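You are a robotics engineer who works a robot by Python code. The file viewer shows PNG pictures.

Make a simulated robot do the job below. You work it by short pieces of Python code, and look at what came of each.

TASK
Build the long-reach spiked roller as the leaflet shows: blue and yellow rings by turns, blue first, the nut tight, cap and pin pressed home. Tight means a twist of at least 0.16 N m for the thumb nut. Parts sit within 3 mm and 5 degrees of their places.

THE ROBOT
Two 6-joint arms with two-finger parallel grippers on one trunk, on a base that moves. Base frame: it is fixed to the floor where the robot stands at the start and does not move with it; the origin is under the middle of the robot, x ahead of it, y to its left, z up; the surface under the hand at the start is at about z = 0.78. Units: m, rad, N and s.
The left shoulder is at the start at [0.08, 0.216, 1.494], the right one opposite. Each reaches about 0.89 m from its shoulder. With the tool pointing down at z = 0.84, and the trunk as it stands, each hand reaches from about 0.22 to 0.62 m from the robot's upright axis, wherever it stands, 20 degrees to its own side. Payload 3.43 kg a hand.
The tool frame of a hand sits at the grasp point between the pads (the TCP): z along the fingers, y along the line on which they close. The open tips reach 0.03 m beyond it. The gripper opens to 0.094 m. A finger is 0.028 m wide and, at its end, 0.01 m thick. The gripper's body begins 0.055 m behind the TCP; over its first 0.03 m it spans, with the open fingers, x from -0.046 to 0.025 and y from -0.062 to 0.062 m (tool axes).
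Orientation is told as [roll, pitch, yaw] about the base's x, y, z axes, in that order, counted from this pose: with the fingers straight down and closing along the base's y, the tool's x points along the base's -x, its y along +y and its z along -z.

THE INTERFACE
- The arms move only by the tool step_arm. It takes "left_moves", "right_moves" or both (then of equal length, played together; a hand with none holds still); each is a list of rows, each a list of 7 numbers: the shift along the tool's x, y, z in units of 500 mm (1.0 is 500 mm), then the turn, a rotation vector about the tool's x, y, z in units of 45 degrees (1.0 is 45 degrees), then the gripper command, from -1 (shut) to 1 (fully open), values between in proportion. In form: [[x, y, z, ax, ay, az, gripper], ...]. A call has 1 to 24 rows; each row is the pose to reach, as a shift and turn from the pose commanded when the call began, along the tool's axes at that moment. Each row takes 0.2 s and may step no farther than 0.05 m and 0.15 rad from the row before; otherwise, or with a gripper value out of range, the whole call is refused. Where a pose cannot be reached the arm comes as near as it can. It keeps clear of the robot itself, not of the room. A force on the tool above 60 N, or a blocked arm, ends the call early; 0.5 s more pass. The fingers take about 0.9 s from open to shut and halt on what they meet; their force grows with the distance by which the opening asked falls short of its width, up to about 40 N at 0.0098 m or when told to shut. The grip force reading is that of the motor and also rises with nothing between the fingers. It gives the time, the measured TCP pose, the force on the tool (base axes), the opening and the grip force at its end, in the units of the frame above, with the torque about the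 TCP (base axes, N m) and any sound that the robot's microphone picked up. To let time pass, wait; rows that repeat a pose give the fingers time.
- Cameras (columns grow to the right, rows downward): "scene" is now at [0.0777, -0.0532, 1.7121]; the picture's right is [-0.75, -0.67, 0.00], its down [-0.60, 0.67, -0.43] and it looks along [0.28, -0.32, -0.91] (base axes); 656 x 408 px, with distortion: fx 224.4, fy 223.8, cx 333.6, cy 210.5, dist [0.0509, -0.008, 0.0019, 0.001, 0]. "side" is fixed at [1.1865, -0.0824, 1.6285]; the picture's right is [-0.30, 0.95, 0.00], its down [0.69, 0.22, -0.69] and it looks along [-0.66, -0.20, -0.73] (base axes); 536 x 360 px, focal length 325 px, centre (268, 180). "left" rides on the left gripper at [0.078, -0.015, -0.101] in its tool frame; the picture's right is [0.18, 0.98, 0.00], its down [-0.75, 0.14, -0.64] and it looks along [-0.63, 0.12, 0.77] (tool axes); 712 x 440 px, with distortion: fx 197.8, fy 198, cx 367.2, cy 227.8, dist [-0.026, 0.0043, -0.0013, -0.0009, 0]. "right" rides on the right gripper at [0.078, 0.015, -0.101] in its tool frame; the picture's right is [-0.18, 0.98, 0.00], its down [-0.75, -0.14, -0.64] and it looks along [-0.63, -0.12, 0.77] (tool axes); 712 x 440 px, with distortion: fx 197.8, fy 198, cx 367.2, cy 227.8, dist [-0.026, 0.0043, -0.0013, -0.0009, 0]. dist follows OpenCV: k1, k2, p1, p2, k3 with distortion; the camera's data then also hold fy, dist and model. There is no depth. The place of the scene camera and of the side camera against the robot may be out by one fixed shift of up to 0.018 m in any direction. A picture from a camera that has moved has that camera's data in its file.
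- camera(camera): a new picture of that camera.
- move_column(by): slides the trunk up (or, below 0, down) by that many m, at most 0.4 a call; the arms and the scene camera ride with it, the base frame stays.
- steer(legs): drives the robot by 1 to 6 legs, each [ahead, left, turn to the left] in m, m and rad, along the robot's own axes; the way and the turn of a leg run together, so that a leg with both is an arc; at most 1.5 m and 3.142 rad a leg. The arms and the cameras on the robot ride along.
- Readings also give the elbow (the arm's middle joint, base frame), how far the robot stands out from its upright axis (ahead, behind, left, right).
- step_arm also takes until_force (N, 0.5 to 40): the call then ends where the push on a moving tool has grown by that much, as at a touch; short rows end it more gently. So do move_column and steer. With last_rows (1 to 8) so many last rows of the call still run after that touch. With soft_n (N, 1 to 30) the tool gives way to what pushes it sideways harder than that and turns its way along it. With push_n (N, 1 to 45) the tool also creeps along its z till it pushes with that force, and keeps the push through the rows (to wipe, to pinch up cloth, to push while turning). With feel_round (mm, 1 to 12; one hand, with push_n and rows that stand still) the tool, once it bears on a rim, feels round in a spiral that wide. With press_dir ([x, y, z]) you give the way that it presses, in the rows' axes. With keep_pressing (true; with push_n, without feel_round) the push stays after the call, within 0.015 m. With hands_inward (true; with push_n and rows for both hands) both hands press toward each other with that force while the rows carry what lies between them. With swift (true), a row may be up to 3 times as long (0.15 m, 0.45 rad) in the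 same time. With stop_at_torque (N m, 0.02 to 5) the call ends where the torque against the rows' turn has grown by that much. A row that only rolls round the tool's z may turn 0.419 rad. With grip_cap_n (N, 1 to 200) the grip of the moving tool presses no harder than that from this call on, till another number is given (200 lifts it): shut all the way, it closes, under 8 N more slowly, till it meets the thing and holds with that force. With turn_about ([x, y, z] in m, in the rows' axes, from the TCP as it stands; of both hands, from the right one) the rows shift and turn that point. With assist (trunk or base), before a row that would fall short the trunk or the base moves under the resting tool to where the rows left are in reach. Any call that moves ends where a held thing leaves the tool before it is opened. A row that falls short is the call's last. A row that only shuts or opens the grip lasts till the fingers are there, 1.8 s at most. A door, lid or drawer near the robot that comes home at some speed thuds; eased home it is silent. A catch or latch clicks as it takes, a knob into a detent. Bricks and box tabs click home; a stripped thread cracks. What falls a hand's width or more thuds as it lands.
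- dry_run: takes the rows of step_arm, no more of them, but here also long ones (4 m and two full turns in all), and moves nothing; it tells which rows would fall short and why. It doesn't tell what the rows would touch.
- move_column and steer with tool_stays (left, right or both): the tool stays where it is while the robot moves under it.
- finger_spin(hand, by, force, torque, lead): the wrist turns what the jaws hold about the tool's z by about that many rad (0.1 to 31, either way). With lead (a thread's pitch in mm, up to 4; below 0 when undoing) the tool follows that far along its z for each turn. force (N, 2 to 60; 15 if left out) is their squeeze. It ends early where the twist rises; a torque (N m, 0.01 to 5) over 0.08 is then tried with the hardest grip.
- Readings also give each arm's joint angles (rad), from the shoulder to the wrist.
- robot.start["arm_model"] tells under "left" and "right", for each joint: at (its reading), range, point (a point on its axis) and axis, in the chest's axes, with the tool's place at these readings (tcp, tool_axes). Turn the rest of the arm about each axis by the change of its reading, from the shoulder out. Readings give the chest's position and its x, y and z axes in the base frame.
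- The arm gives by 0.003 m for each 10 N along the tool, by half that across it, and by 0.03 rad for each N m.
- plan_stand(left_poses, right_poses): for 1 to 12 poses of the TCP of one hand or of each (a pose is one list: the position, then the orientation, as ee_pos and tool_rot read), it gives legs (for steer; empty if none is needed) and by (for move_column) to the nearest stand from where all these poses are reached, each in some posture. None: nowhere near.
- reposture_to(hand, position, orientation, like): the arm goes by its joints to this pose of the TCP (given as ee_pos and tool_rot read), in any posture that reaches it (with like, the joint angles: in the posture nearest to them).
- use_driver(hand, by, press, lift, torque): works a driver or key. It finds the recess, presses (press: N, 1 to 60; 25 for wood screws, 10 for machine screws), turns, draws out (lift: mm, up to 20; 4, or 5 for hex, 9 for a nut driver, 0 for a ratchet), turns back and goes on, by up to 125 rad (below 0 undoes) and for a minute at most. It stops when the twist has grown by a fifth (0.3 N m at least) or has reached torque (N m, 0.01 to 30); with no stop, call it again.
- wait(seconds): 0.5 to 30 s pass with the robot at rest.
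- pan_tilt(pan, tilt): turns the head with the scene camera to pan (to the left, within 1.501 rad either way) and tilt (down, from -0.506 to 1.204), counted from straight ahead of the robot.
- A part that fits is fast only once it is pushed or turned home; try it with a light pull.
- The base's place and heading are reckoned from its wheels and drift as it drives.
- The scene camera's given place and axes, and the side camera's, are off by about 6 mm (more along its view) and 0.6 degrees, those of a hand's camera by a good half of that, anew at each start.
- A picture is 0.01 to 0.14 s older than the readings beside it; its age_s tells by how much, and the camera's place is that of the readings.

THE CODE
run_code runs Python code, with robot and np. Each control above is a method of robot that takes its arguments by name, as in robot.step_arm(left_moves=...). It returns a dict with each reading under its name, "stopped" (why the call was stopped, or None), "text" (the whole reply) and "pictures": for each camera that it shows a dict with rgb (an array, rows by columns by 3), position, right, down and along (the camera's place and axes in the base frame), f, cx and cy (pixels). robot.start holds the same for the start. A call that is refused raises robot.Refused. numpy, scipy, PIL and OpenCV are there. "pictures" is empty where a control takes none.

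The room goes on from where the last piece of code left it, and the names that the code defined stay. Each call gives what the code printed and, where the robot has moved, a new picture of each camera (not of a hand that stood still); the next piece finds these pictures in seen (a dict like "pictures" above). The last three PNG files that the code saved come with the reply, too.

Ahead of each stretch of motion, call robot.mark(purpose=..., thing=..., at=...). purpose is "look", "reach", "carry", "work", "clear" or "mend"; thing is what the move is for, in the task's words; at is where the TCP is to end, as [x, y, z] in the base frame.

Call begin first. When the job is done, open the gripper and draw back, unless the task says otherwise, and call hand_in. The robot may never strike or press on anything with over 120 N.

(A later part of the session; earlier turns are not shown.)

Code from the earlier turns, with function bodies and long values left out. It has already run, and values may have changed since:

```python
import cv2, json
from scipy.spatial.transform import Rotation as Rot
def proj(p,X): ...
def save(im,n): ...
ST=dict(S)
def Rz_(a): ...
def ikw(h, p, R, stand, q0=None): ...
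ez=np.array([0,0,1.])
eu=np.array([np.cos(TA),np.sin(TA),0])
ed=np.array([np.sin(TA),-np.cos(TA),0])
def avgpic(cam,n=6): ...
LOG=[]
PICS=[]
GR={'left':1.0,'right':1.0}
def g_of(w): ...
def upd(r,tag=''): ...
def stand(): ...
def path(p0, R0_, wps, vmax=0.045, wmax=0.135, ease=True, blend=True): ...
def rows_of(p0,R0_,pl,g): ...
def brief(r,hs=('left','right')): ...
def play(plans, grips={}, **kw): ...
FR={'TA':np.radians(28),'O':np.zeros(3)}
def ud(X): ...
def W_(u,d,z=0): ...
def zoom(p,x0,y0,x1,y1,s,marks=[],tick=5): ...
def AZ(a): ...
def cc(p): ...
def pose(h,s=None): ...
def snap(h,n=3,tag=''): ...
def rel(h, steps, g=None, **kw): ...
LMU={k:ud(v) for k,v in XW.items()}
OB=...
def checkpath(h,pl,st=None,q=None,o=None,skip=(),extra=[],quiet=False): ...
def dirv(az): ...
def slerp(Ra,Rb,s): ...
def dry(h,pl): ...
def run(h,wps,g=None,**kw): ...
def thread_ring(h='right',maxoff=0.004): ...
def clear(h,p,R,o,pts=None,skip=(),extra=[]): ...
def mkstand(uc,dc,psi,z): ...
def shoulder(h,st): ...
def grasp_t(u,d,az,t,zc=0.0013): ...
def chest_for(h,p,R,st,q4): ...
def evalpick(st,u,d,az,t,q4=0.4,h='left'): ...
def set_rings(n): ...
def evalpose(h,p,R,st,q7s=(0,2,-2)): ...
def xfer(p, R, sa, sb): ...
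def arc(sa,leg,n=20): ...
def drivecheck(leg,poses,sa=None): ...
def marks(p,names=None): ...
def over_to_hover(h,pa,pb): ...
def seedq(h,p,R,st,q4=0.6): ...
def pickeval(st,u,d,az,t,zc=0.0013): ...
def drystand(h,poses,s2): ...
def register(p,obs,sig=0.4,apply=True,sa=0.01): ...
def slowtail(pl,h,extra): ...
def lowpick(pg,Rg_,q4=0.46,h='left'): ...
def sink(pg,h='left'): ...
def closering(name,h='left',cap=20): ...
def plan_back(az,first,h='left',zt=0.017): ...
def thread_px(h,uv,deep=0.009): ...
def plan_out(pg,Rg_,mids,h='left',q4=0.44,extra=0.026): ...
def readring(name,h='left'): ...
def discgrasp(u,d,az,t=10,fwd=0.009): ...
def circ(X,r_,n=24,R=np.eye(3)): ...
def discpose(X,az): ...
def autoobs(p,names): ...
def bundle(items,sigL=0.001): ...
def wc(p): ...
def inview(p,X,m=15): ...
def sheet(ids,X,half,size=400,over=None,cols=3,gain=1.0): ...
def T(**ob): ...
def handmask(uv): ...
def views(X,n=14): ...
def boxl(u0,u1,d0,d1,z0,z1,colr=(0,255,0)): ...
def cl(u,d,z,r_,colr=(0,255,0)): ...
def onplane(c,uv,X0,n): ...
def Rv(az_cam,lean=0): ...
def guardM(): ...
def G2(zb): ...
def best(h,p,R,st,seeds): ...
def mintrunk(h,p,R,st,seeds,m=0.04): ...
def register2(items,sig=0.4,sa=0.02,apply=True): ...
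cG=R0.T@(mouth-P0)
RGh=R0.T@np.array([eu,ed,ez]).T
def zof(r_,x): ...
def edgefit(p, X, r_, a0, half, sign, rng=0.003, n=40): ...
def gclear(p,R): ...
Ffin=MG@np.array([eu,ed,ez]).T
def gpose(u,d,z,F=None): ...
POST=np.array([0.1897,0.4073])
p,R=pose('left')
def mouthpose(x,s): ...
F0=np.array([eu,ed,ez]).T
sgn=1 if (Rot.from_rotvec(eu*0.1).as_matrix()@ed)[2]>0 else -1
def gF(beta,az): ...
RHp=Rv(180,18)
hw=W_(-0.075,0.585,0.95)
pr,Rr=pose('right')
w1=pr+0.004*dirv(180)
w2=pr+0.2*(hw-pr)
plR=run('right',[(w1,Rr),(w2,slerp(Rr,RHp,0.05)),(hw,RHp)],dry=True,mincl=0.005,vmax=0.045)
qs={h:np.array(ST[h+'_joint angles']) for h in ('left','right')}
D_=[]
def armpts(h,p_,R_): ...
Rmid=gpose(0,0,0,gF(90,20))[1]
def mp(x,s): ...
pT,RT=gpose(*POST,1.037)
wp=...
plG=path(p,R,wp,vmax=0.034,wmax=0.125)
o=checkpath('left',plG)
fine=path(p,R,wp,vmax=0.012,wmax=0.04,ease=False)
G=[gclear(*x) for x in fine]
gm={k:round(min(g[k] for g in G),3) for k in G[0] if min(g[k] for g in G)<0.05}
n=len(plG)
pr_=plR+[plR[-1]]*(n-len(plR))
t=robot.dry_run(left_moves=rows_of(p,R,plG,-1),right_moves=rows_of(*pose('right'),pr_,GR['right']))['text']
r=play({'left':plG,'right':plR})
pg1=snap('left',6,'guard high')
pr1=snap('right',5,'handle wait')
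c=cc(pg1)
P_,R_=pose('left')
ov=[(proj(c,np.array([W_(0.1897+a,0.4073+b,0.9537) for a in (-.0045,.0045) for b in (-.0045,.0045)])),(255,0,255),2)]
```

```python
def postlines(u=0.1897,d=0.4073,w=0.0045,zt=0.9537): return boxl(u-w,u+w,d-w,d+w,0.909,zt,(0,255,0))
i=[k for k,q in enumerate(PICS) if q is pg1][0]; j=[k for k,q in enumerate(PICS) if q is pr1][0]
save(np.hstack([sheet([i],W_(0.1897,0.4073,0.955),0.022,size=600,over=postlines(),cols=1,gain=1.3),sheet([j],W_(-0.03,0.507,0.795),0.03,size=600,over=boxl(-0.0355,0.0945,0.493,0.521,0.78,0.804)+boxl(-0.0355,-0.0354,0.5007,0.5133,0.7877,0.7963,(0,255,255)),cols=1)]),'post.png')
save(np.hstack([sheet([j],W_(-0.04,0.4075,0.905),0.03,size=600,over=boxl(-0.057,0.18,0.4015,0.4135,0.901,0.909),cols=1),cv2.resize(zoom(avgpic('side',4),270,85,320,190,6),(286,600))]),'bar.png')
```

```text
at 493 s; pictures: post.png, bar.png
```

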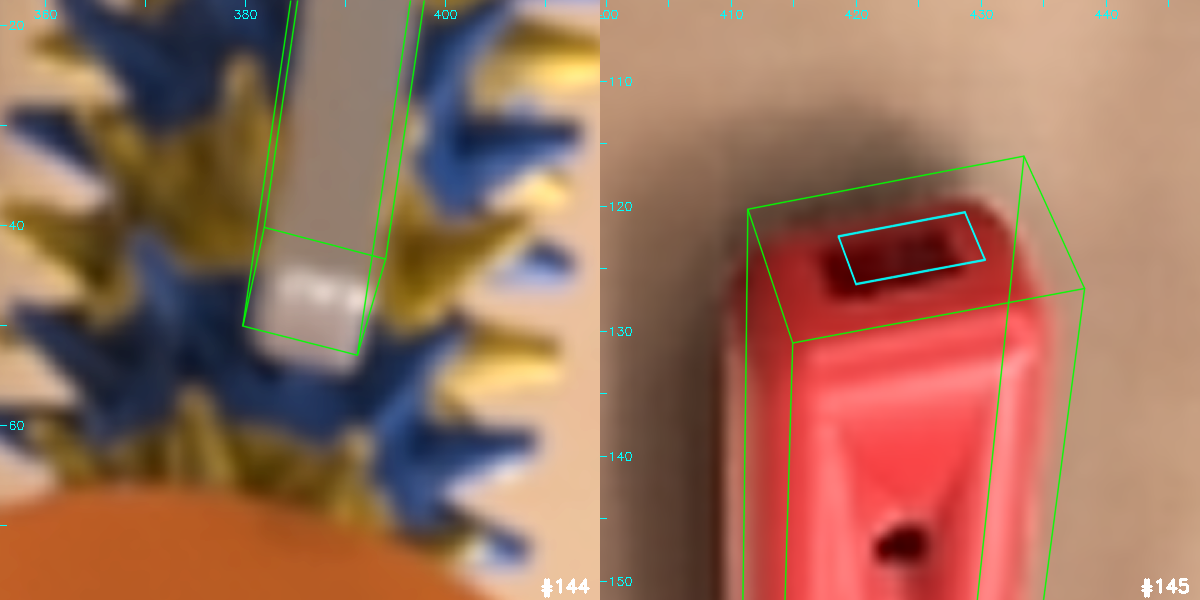

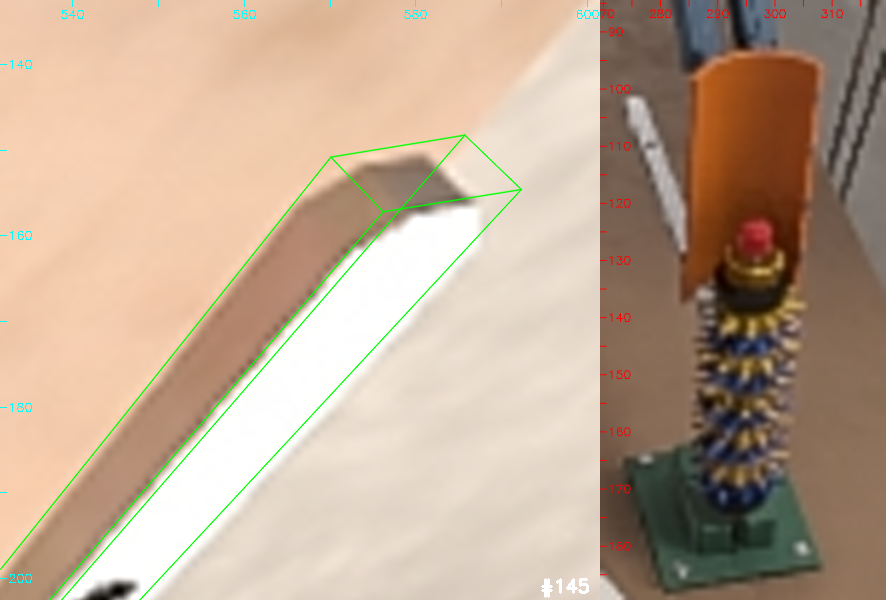

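```python
pl=[gpose(*POST,z) for z in (1.031,1.02,1.006,0.992,0.979,0.969,0.963,0.9605,0.96)]
r=play({'left':pl}); brief(r,['left'])
pg2=snap('left',8,'guard over'); c=cc(pg2); P_,R_=pose('left'); M=P_+R_@cG; print('mouth',ud(M))
def socklines(P_,R_):
    F=R_@RGh; M=P_+R_@cG; sq=lambda d,w:[M+F@[a,d,b] for a,b in ((-w,-w),(w,-w),(w,w),(-w,w),(-w,-w))]
    return [(sq(0,0.0088),(0,255,255)),(sq(0.04,0.0088),(0,255,255))]+[([M+F@[a,0,0.0088],M+F@[a,0.04,0.0088]],(0,255,255)) for a in (-0.0088,0.0088)]
save(np.hstack([sheet([len(PICS)-1],W_(0.1897,0.4073,0.95),0.055,size=750,over=postlines()+socklines(P_,R_),cols=1,gain=1.3),sheet([len(PICS)-1],W_(0.1897,0.4073,0.955),0.018,size=750,cols=1,gain=1.5)]),'post.png')
```

```text
t 494.8 stopped None chest z 1.5037 {}
  left ud [0.1713 0.4102 1.0041] rot [0.012, -0.963, 0.464] F [-0.8, 0.4, -0.8] T [0.0, 0.0, 0.02] open 0.0172 grip 40.4 q [-0.798, 0.105, 0.0, 1.503, -0.951, -1.817, 1.693]
  >> ["left joints allow a turn about the tool's z of: [4.538, -1.222]"]
mouth [0.1917 0.4096 0.9598]
at 495 s; pictures: scene, left, side, post.png
```

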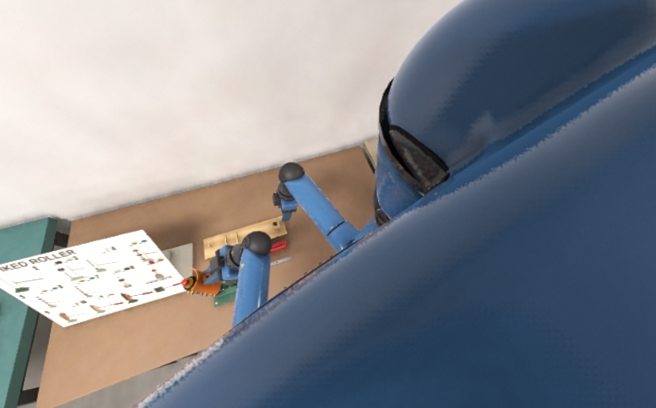

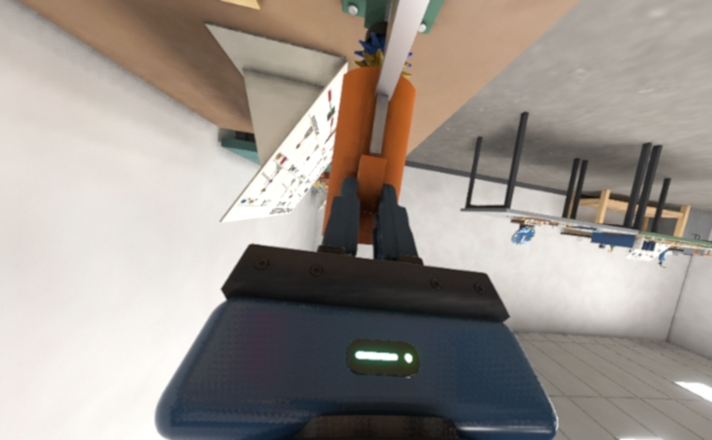

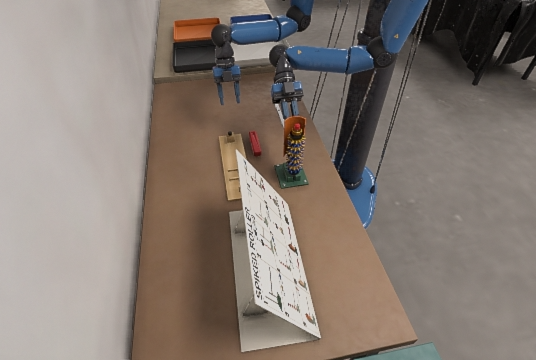

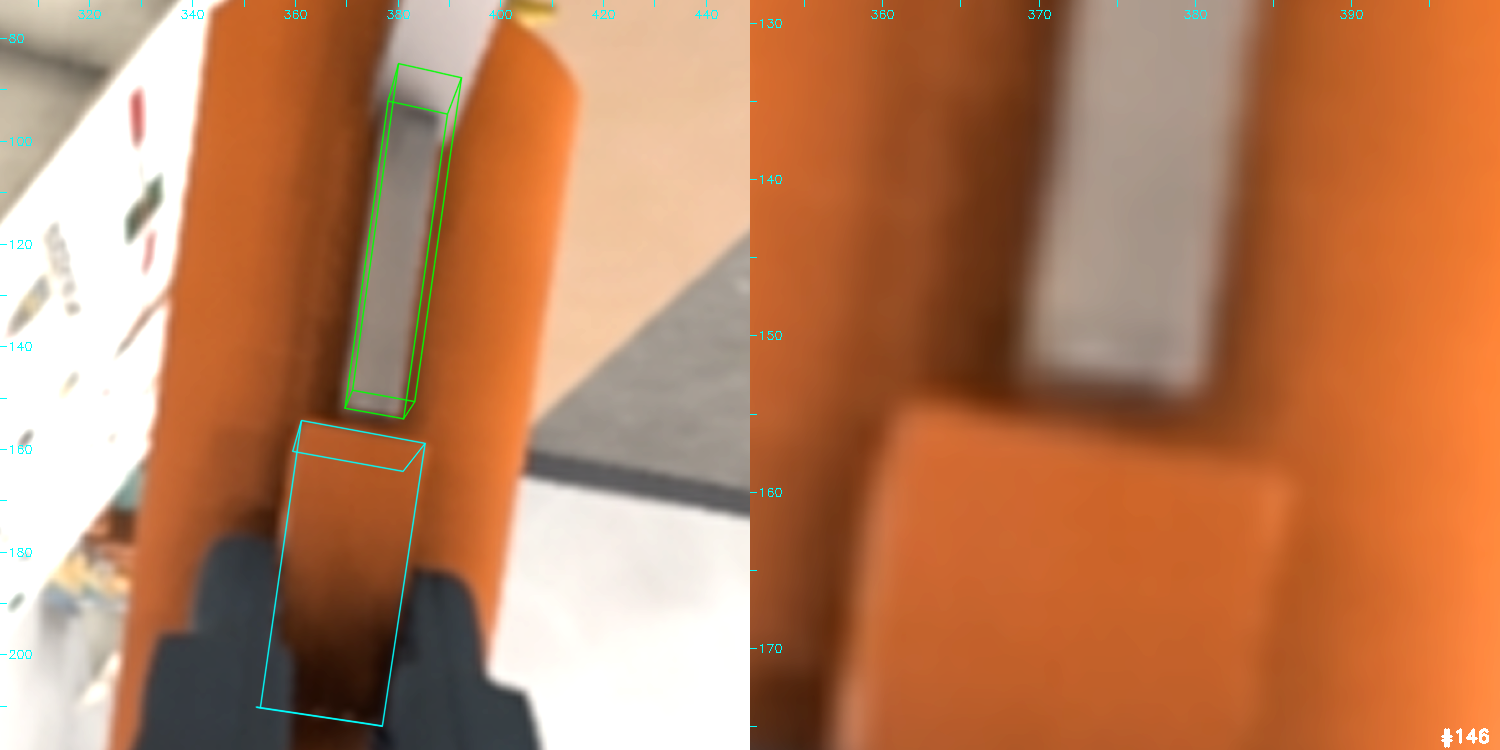

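```python
import inspect
p,R=pose('left'); print(ud(p), ud(p+R@cG), R@RGh)
print(len(PICS))
pp=PICS[146]
im=zoom(pp,330,110,430,210,8)
save(im,'a.png') if 'save' in globals() else None
```

```text
[0.1701 0.4099 1.0046] [0.1917 0.4096 0.9598] [[-0.4564 -0.0004 -0.8898]
 [ 0.8898 -0.0065 -0.4564]
 [ 0.0056  1.     -0.0034]]
147
(im, n)
at 495 s; pictures: a.png
```

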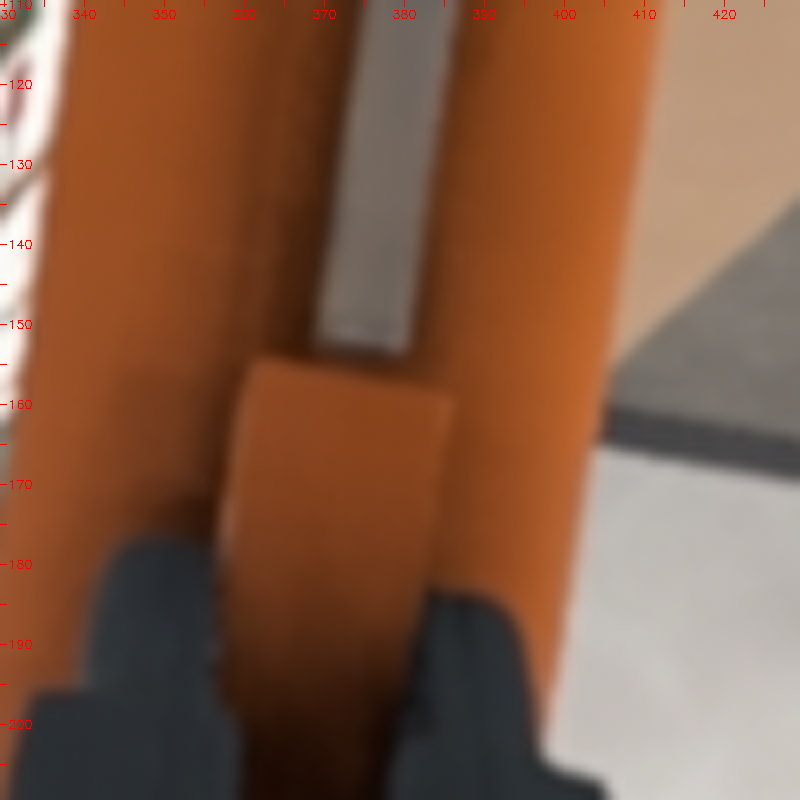

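```python
pT,RT=gpose(*POST,0.9565)
pE,RE=gpose(*POST,0.911)
robot.mark(purpose='carry',thing='orange guard',at=list(map(float,pE)))
p,R=pose('left')
pl=[(p+(pT-p)*s,slerp(R,RT,s)) for s in (0.6,1.0,1.0)]
r=play({'left':pl},until_force=4)
brief(r,['left'])
pg3=snap('left',4,'pg3')
p,R=pose('left'); print(ud(p+R@cG), Rot.from_matrix(RT@R.T).as_rotvec())
save(sheet([len(PICS)-1],W_(*POST,0.954),0.025,800,postlines()+socklines(p,R),1),'a.png')
save(zoom(pg3,340,120,410,190,12),'b.png')
```

```text
t 495.7 stopped None chest z 1.5037 {}
  left ud [0.1676 0.4069 1.0012] rot [-0.004, -0.958, 0.478] F [0.0, -0.2, -1.1] T [-0.02, 0.03, 0.03] open 0.0172 grip 40.1 q [-0.801, 0.096, 0.0, 1.504, -0.946, -1.812, 1.707]
  >> ["left joints allow a turn about the tool's z of: [4.712, -1.222]"]
[0.1891 0.4069 0.9568] [ 0.0038  0.0003 -0.0002]
at 496 s; pictures: scene, left, side, a.png, b.png
```

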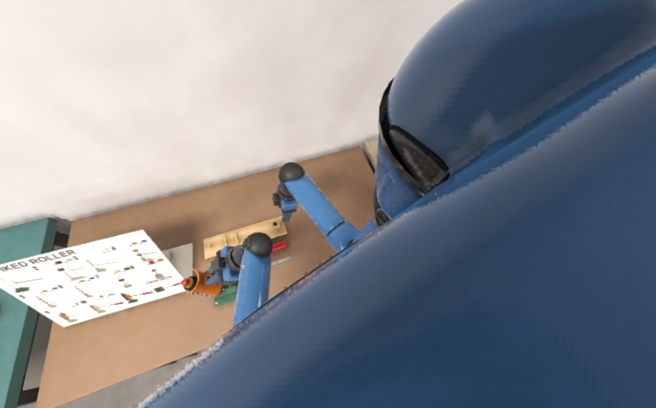

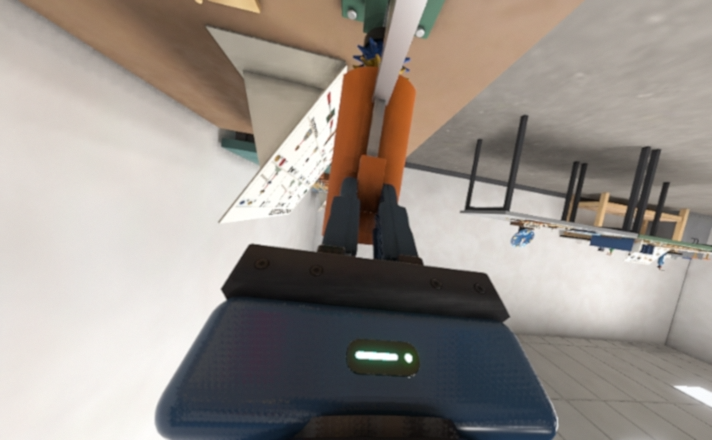

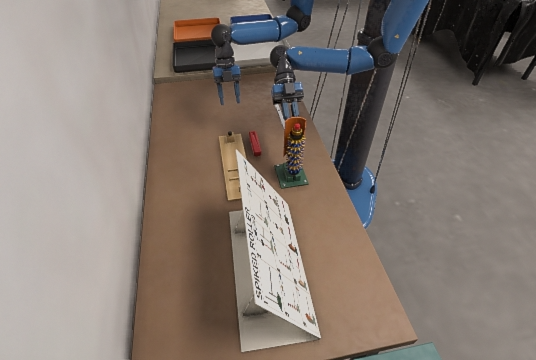

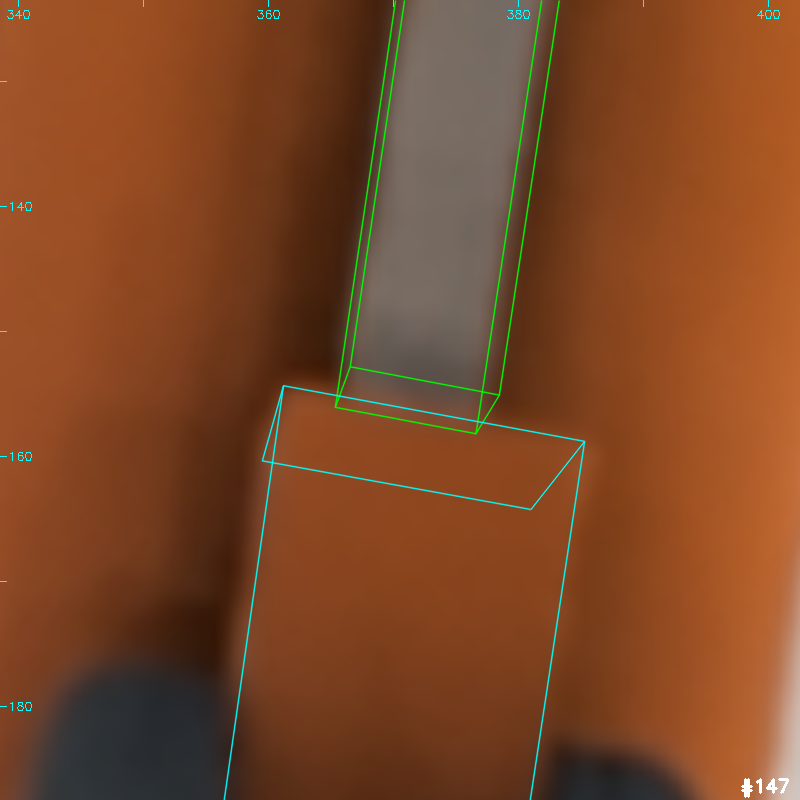

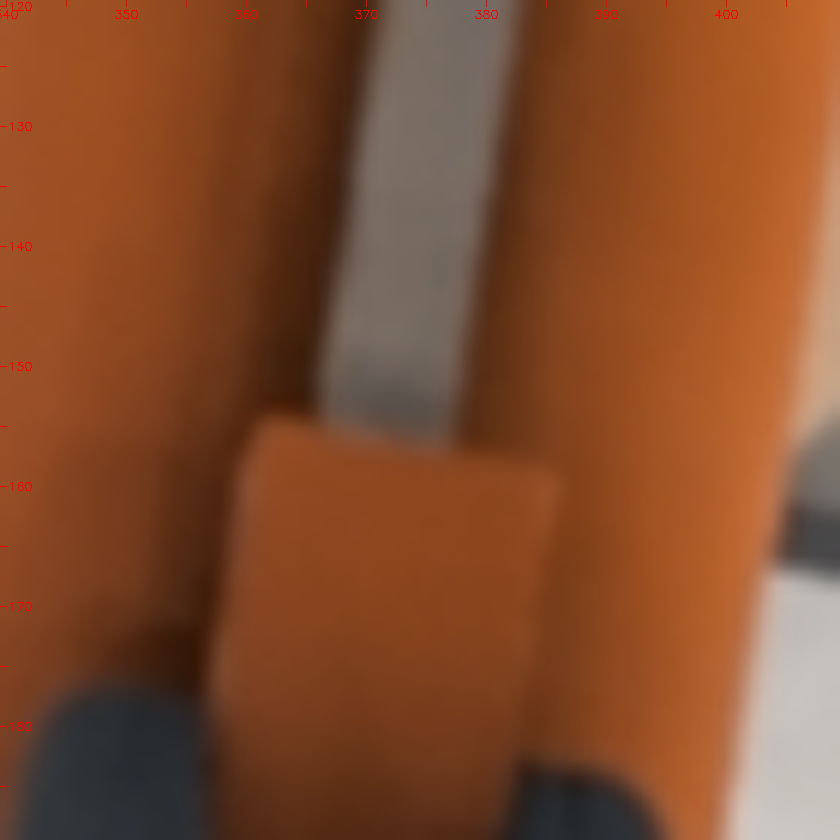

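```python
off=0.0007*ed+0.0004*eu
steps=[off*min(1,(k+1)/1.0)-ez*0.0012*(k+1) for k in range(11)]
r=rel('left',steps,until_force=4,soft_n=1.5)
brief(r,['left'])
pg4=snap('left',3,'pg4')
p,R=pose('left'); print(ud(p+R@cG), Rot.from_matrix(RT@R.T).as_rotvec())
save(sheet([len(PICS)-1],W_(*POST,0.945),0.04,800,postlines()+socklines(p,R),1),'a.png')
```

```text
t 496.8 stopped stopped in row 4 (left hand): the force on the tool changed by as much as was asked; the commanded pose now lies on the row's line, as far along as the tool got chest z 1.5037 {}
  left ud [0.1673 0.4068 0.9997] rot [-0.002, -0.958, 0.475] F [0.0, 0.7, 0.2] T [-0.03, 0.0, -0.01] open 0.0172 grip 40.3 q [-0.801, 0.099, 0.0, 1.497, -0.946, -1.81, 1.71]
  >> ["left joints allow a turn about the tool's z of: [4.712, -1.222]", "stopped in row 4 (left hand): the force on the tool changed by as much as was asked; the commanded pose now lies on the row's line, as far along as the tool got"]
[0.1888 0.4065 0.9557] [0.0027 0.0005 0.0004]
at 497 s; pictures: scene, side, a.png
```

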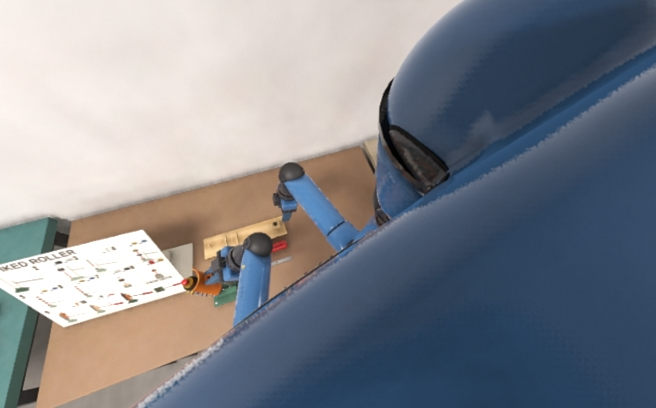

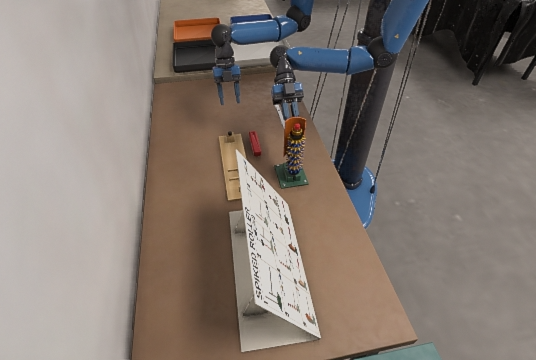

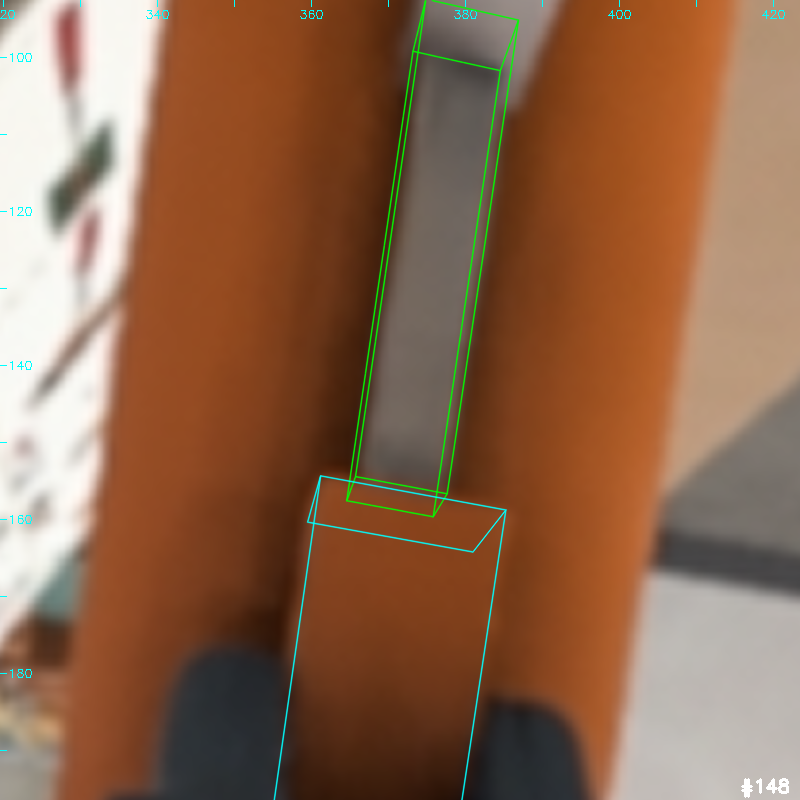

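```python
print(eu,ed)
p,R=pose('left'); dn=list(map(float,R.T@np.array([0,0,-1.])))
robot.mark(purpose='work',thing='orange guard',at=list(map(float,pE)))
r=upd(robot.step_arm(left_moves=[[0,0,0,0,0,0,GR['left']]]*2,push_n=8,feel_round=3,press_dir=dn),'guard feel')
brief(r,['left'])
pg5=snap('left',3,'pg5')
p,R=pose('left'); print(ud(p+R@cG), Rot.from_matrix(RT@R.T).as_rotvec())
save(sheet([len(PICS)-1],W_(*POST,0.93),0.05,800,postlines()+socklines(p,R),1),'a.png')
```

```text
[0.8896 0.4567 0.    ] [ 0.4567 -0.8896  0.    ]
t 506.0 stopped stopped in row 2 (left hand): it sank and bears again, or is held from two sides; the commanded pose is now the measured one chest z 1.5036 {}
  left ud [0.1711 0.4067 0.9564] rot [-0.008, -0.961, 0.486] F [0.4, 1.0, 2.3] T [0.01, 0.0, 0.02] open 0.0172 grip 39.7 q [-0.798, 0.122, 0.0, 1.332, -0.927, -1.723, 1.831]
  >> ["left joints allow a turn about the tool's z of: [4.712, -1.047]", 'the left tool went since the first touch: [0.0025, 0.0001, -0.0428]', 'stopped in row 2 (left hand): it sank and bears again, or is held from two sides; the commanded pose is now the measured one']
[0.192  0.408  0.9127] [ 0.004   0.0041 -0.0041]
at 506 s; pictures: scene, left, side, a.png
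```

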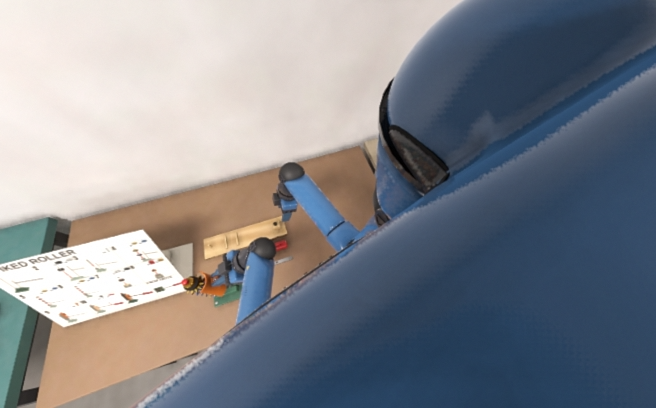

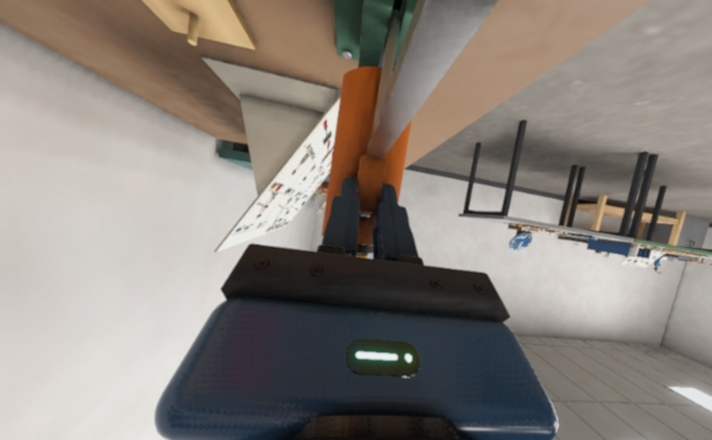

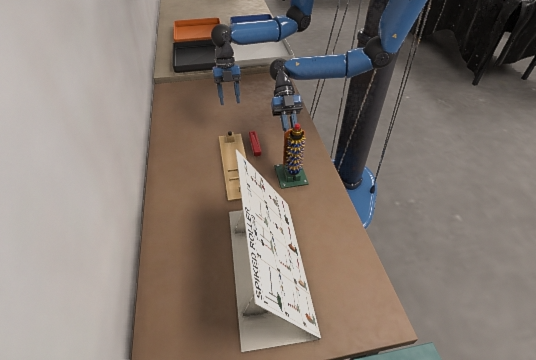

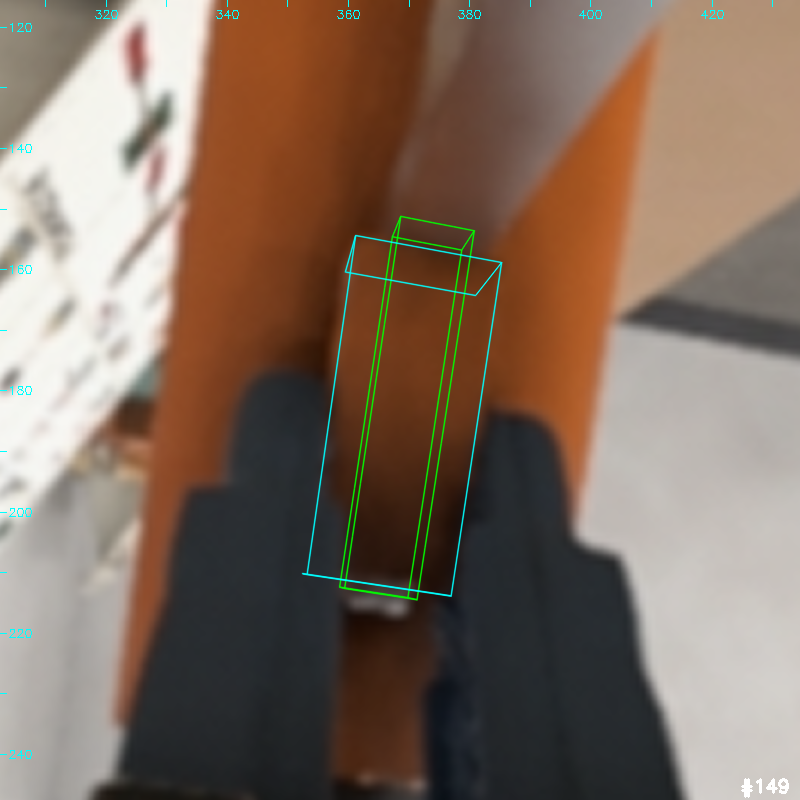

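```python
z=zoom(pg5,330,120,420,230,9)
save(np.clip(z*1.8,0,255).astype(np.uint8),'a.png')
ps=avgpic('side',6)
save(zoom(ps,255,85,325,195,8),'b.png')
print(LOG[-1][1]['text'])
```

```text
time: 506.0
left_ee_pos: [0.3292, -0.2823, 0.9564]
left_tool_rot: [-0.008, -0.961, 0.486]
left_wrist_force: [0.4, 1.0, 2.3]
left_mean force: [-0.38, 0.05, 3.74]
left_torque: [0.01, 0.0, 0.02]
left_opening: 0.0172
left_finger_force: 39.7
left_joint angles: [-0.798, 0.122, 0.0, 1.332, -0.927, -1.723, 1.831]
left_elbow: [0.114, -0.0558, 1.1467]
right_ee_pos: [0.1896, -0.5525, 0.9497]
right_tool_rot: [0.007, -0.316, 0.475]
right_wrist_force: [0.2, -0.5, -1.1]
right_mean force: [0.07, -0.04, -0.07]
right_torque: [0.01, -0.01, 0.0]
right_opening: 0.0494
right_finger_force: 0.1
right_joint angles: [0.166, 0.01, 0.0, 1.688, 0.295, -1.59, -1.189]
right_elbow: [-0.1039, -0.3676, 1.1395]
left joints allow a turn about the tool's z of: [4.712, -1.047]
the left tool went since the first touch: [0.0025, 0.0001, -0.0428]
trunk travel left (down, up): [-0.835, 0.005]
robot x, y, heading: [-0.0833, -0.1158, -0.566]
stands out: [0.512, 0.407, 0.357, 0.348]
chest position: [-0.0829, -0.1152, 1.5036]
chest axes: [[0.842, -0.5394, -0.0003], [0.5394, 0.842, -0.0002], [0.0003, 0.0, 1.0]]
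head pan, tilt: [-0.841, 1.131]
stopped in row 2 (left hand): it sank and bears again, or is held from two sides; the commanded pose is now the measured one
at 506 s; pictures: a.png, b.png
```

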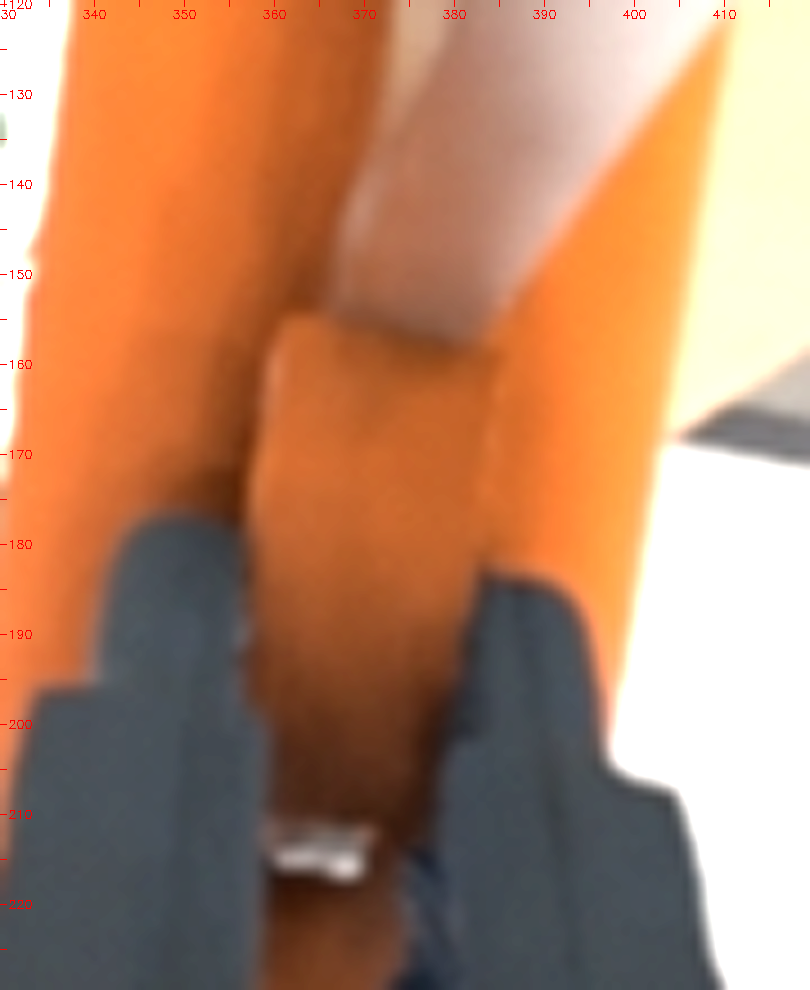

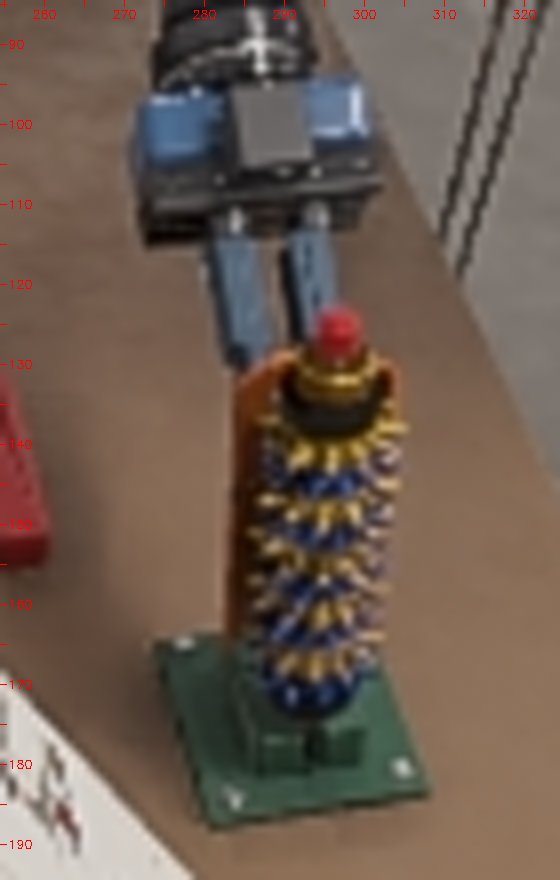

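```python
print({k:np.round(v,4) for k,v in LMU.items()})
for k in ('post','bar','handle','pin','rails','peg'): U,rad=OB[k]; print(k,U.min(0),U.max(0),rad)
p,R=pose('left')
lw=[(p-R[:,2]*0.05,R),(W_(0.115,0.35,1.03),R),(W_(0.16,0.28,1.05),R)]
pl=path(p,R,lw); o=checkpath('left',pl,o=0.04,skip=('post',)); print(dry('left',pl))
print('elbow',ud(o[-1][2][3]),'pts',[ud(x) for x in o[-1][2]])
ph=PICS[145]; print(ph['hand'],ph['tag'])
save(sheet([145],W_(0.02,0.508,0.8),0.09,900,boxl(-0.0355,0.0945,0.494,0.522,0.780,0.804,(0,255,0)),1),'a.png')
```

```text
{'collar': array([0.2415, 0.4073, 0.827 ]), 'nut': array([0.0815, 0.5945, 0.7988]), 'post': array([0.1894, 0.4078, 0.9535]), 's1': array([0.1669, 0.4458, 0.7899]), 's2': array([0.1662, 0.3698, 0.7904]), 's3': array([0.2619, 0.445 , 0.7902]), 'tip': array([0.2415, 0.4073, 1.02  ]), 'wA': array([0.1422, 0.5995, 0.7883]), 'wB': array([0.1849, 0.5776, 0.7885]), 'hole': array([-0.0024,  0.4071,  0.909 ]), 'barend': array([-0.0571,  0.4079,  0.909 ]), 's4': array([0.2617, 0.3692, 0.7903]), 'pin': array([-0.0131,  0.599 ,  0.8251]), 'hh': array([-0.0115,  0.5068,  0.8035]), 'cap': array([0.1807, 0.6119, 0.7987])}
post [0.1894 0.4078 0.8   ] [0.1894 0.4078 0.95  ] 0.006
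bar [-0.053   0.4053  0.905 ] [0.187  0.4093 0.905 ] 0.005
handle [-0.024  0.504  0.792] [0.081 0.51  0.792] 0.0135
pin [-0.0131  0.599   0.8   ] [-0.0131  0.599   0.818 ] 0.0105
rails [0.154 0.565 0.79 ] [0.2045 0.628  0.796 ] 0.0
peg [0.2628 0.597  0.79  ] [0.2628 0.597  0.815 ] 0.004
left rows 7 err 0.0134 dq 0.16 margin [0.88 0.93 0.58 1.88 0.   1.17] end q [-0.96 -0.22  0.    1.99 -0.98 -2.01  1.66] 
   near: {'bar': (0.024, 'cam'), 'tube': (0.047, 'tip'), 'rings': (0.03, 'tip'), 'disc': (0.043, 'tip')}
left hand would fall short: row 4, 5, 6, 7 (row 4: joint 5 at its end (1 is at the shoulder); short by 0.008 m and 0.0 rad; no clear posture reaches the last pose from here; it does with the base -0.071 m ahead and 0.071 to the left; it does with the tool turned by [-0.14, -0.07, -0.209] rad about the base axes; with assist the robot looks for a place from which the rows are in reach)
elbow [ 0.1256 -0.0091  1.1421] pts [array([0.1074, 0.0301, 1.6057]), array([0.1074, 0.0302, 1.5038]), array([0.1174, 0.0086, 1.3977]), array([ 0.1256, -0.0091,  1.1421]), array([0.0807, 0.0879, 1.1255]), array([-0.0082,  0.2801,  1.1674]), array([0.0491, 0.2822, 1.1272])]
right handle wait
at 506 s; pictures: scene, side, a.png
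```

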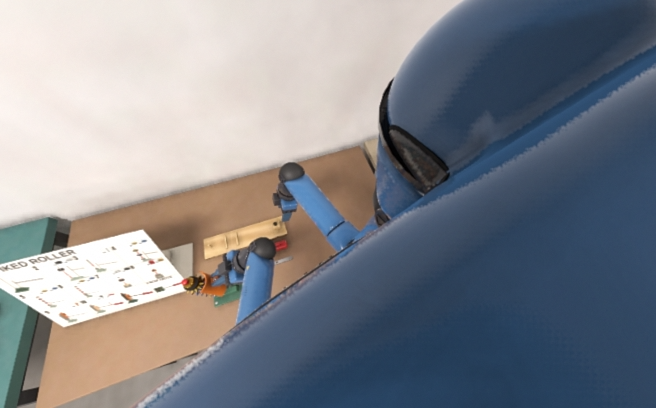

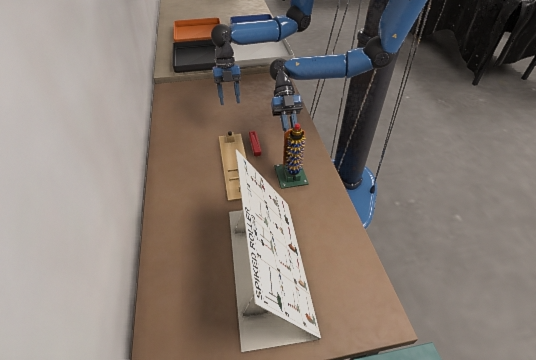

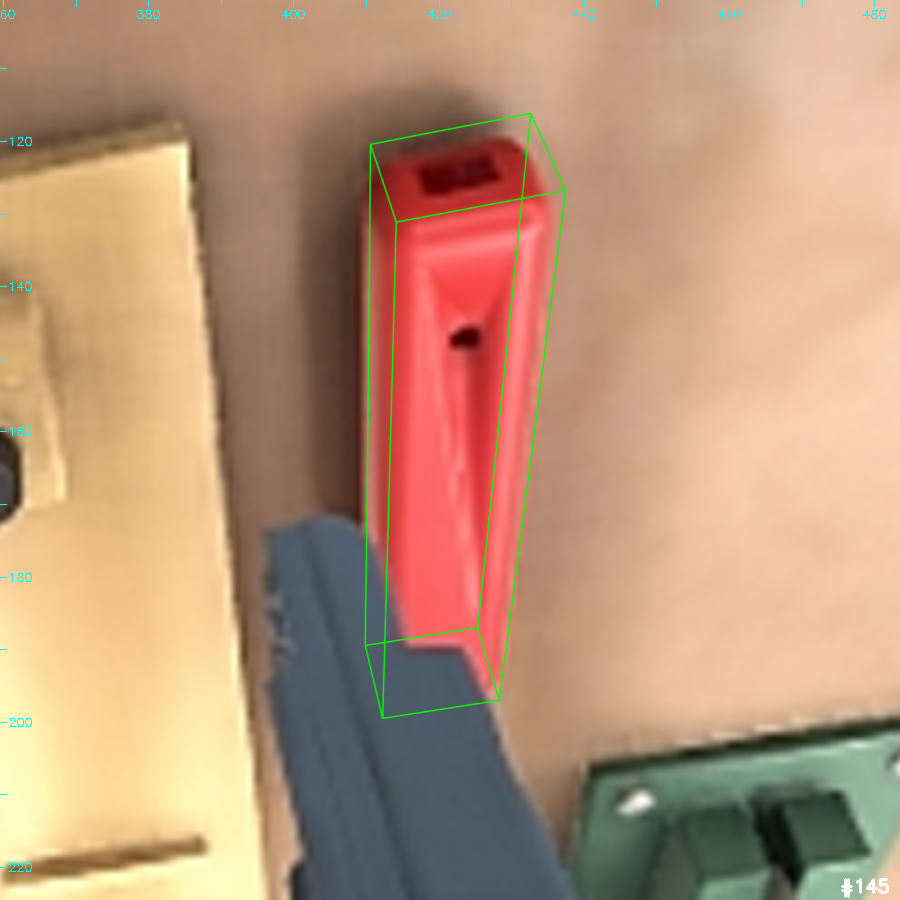

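```python
p,R=pose('left')
for lean,az,tp in [(25,180,(0.22,0.26,1.0)),(30,200,(0.24,0.27,1.0)),(20,200,(0.22,0.27,0.99))]:
    Rp=Rv(az,lean)
    lw=[(p-R[:,2]*0.045,R),(W_(0.135,0.34,1.01),slerp(R,Rp,0.4)),(W_(*tp),Rp)]
    pl=path(p,R,lw); o=checkpath('left',pl,o=0.04,skip=('post',)); print(dry('left',pl)); print([ud(x) for x in o[-1][2][3:]])
pr,Rr=pose('right')
RH=Rv(180,18); print(RH, [ud(FR['O']+RH[:,k]) for k in range(3)])
tipH=W_(-0.0355+0.047,0.509,0.7875)
pH=tipH-RH[:,2]*0.03; print(ud(pH))
plr=path(pr,Rr,[(pH-RH[:,2]*0.09,RH),(pH-RH[:,2]*0.045,RH)]); checkpath('right',plr); print(dry('right',plr))
plr2=path(pr,Rr,[(pH-RH[:,2]*0.09,RH),(pH,RH)]); checkpath('right',plr2); print(dry('right',plr2))
```

```text
left rows 7 err 0.0000 dq 0.24 margin [0.97 0.81 0.42 1.94 0.07 1.17] end q [-0.41 -0.34  0.    2.14 -0.44 -1.73  1.37] 
   near: {'bar': (0.026, 'cam'), 'tube': (0.05, 'tip'), 'rings': (0.032, 'tip'), 'disc': (0.044, 'tip')}
every row is in reach
[array([ 0.0977, -0.0557,  1.1499]), array([0.1098, 0.0509, 1.1369]), array([0.1333, 0.2598, 1.1858]), array([0.163 , 0.2599, 1.1224])]
left rows 8 err 0.0000 dq 0.24 margin [0.95 0.74 0.4  1.94 0.12 1.17] end q [-0.35 -0.41  0.    2.16 -0.45 -1.48  1.03] 
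   near: {'bar': (0.024, 'cam'), 'tube': (0.048, 'tip'), 'rings': (0.03, 'tip'), 'disc': (0.043, 'tip')}
every row is in reach
[array([ 0.088 , -0.0792,  1.1569]), array([0.1066, 0.0257, 1.1387]), array([0.1437, 0.2348, 1.1775]), array([0.1766, 0.2468, 1.1169])]
left rows 8 err 0.0000 dq 0.24 margin [0.97 0.78 0.41 1.94 0.12 1.17] end q [-0.31 -0.37  0.    2.15 -0.29 -1.59  0.97] 
   near: {'bar': (0.026, 'cam'), 'tube': (0.049, 'tip'), 'rings': (0.032, 'tip'), 'disc': (0.044, 'tip')}
every row is in reach
[array([ 0.0867, -0.0651,  1.1528]), array([0.1094, 0.0395, 1.1377]), array([0.1541, 0.2459, 1.1826]), array([0.1767, 0.2541, 1.1169])]
[[-0.8461 -0.4567  0.2749]
 [-0.4343  0.8896  0.1411]
 [-0.309   0.     -0.9511]] [array([-0.9511,  0.    , -0.309 ]), array([-0., -1.,  0.]), array([ 0.309 , -0.    , -0.9511])]
[0.0022 0.509  0.816 ]
right rows 5 err 0.0000 dq 0.13 margin [1.75 1.05 0.83 2.57 0.44 1.85] end q [-0.1  -0.06  0.    1.47  0.27 -1.24 -1.01] 
   near: {'bar': (0.033, 'body'), 'pin': (0.045, 'tip'), 'handle': (0.026, 'tip')}
every row is in reach
right rows 6 err 0.0000 dq 0.16 margin [1.73 1.05 0.84 2.57 0.44 1.85] end q [-0.14  0.01  0.    1.26  0.28 -1.08 -1.02] 
   near: {'bar': (0.029, 'body'), 'pin': (0.039, 'finger'), 'handle': (0.006, 'tip')}
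every row is in reach
at 506 s; pictures: scene, side
```

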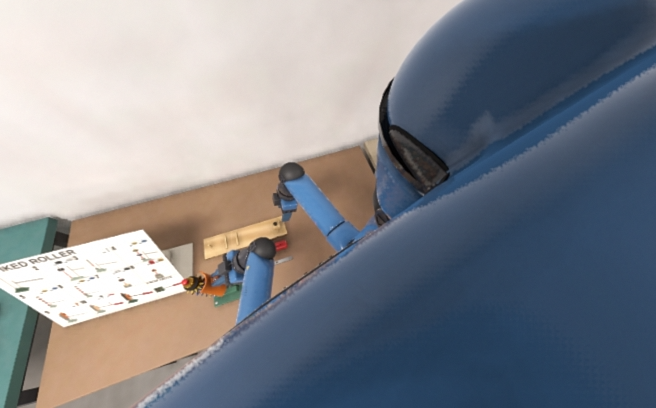

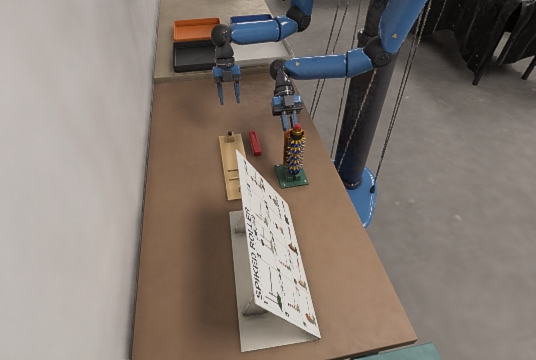

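```python
p,R=pose('left'); Rp=Rv(200,30); pp_=W_(0.24,0.27,1.0)
lw=[(p-R[:,2]*0.045,R),(W_(0.135,0.34,1.01),slerp(R,Rp,0.4)),(pp_,Rp)]
pl=path(p,R,lw,vmax=0.04)
robot.mark(purpose='clear',thing='orange guard',at=list(map(float,pp_)))
pl=[(p,R)]+pl
r=play({'left':pl},{'left':g_of(0.04)})
brief(r)
pk=snap('left',3,'park')
```

```text
t 508.7 stopped None chest z 1.5037 {}
  left ud [0.2404 0.2695 0.9988] rot [-0.006, -0.52, 0.126] F [0.0, -0.2, -0.8] T [-0.02, -0.01, -0.02] open 0.0402 grip 0.1 q [-0.342, -0.415, 0.0, 2.166, -0.442, -1.471, 1.018]
  right ud [-0.0768  0.5835  0.9496] rot [0.007, -0.316, 0.475] F [0.2, -0.5, 0.1] T [-0.01, -0.01, 0.01] open 0.0494 grip 0.1 q [0.166, 0.01, 0.0, 1.688, 0.295, -1.59, -1.189]
  >> ["left joints allow a turn about the tool's z of: [4.014, -1.92]"]
at 509 s; pictures: scene, left, side
```

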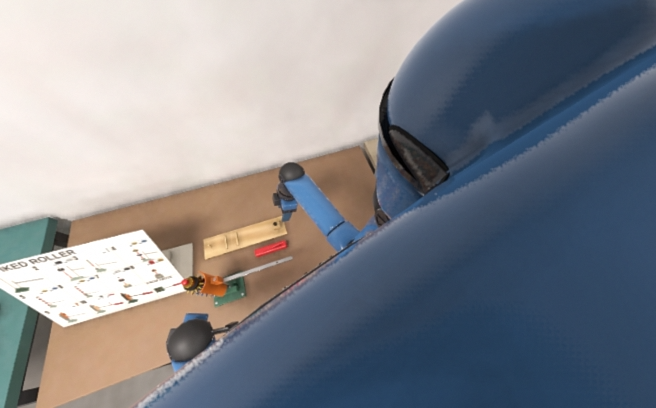

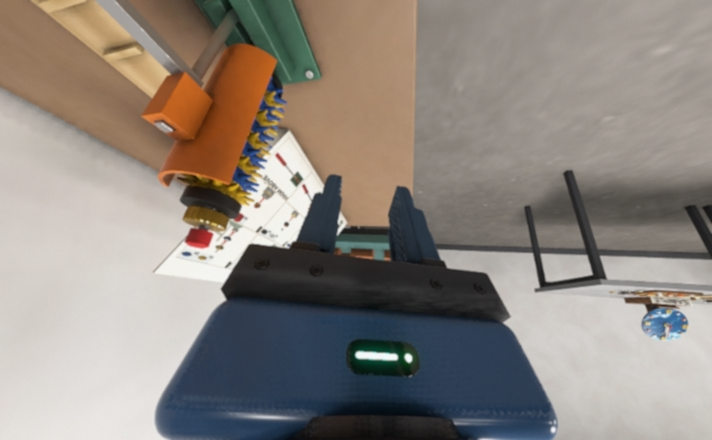

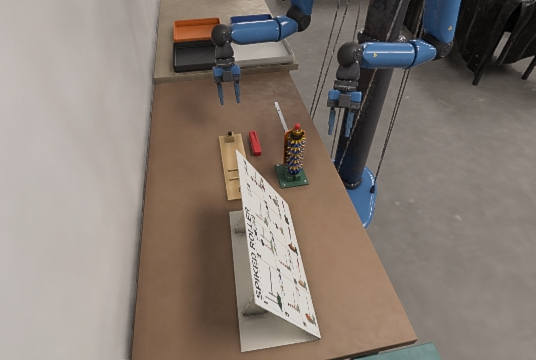

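```python
im=cv2.rotate(cv2.resize(np.ascontiguousarray(pk['rgb'][0:270,100:340]),None,fx=4,fy=4,interpolation=cv2.INTER_CUBIC),cv2.ROTATE_180)
save(im,'a.png')
save(sheet([len(PICS)-1],W_(0.185,0.4073,0.925),0.05,900,boxl(0.10,0.19,0.4015,0.4135,0.901,0.909,(0,255,0))+postlines(),1),'b.png')
```

```text
at 509 s; pictures: a.png, b.png
```

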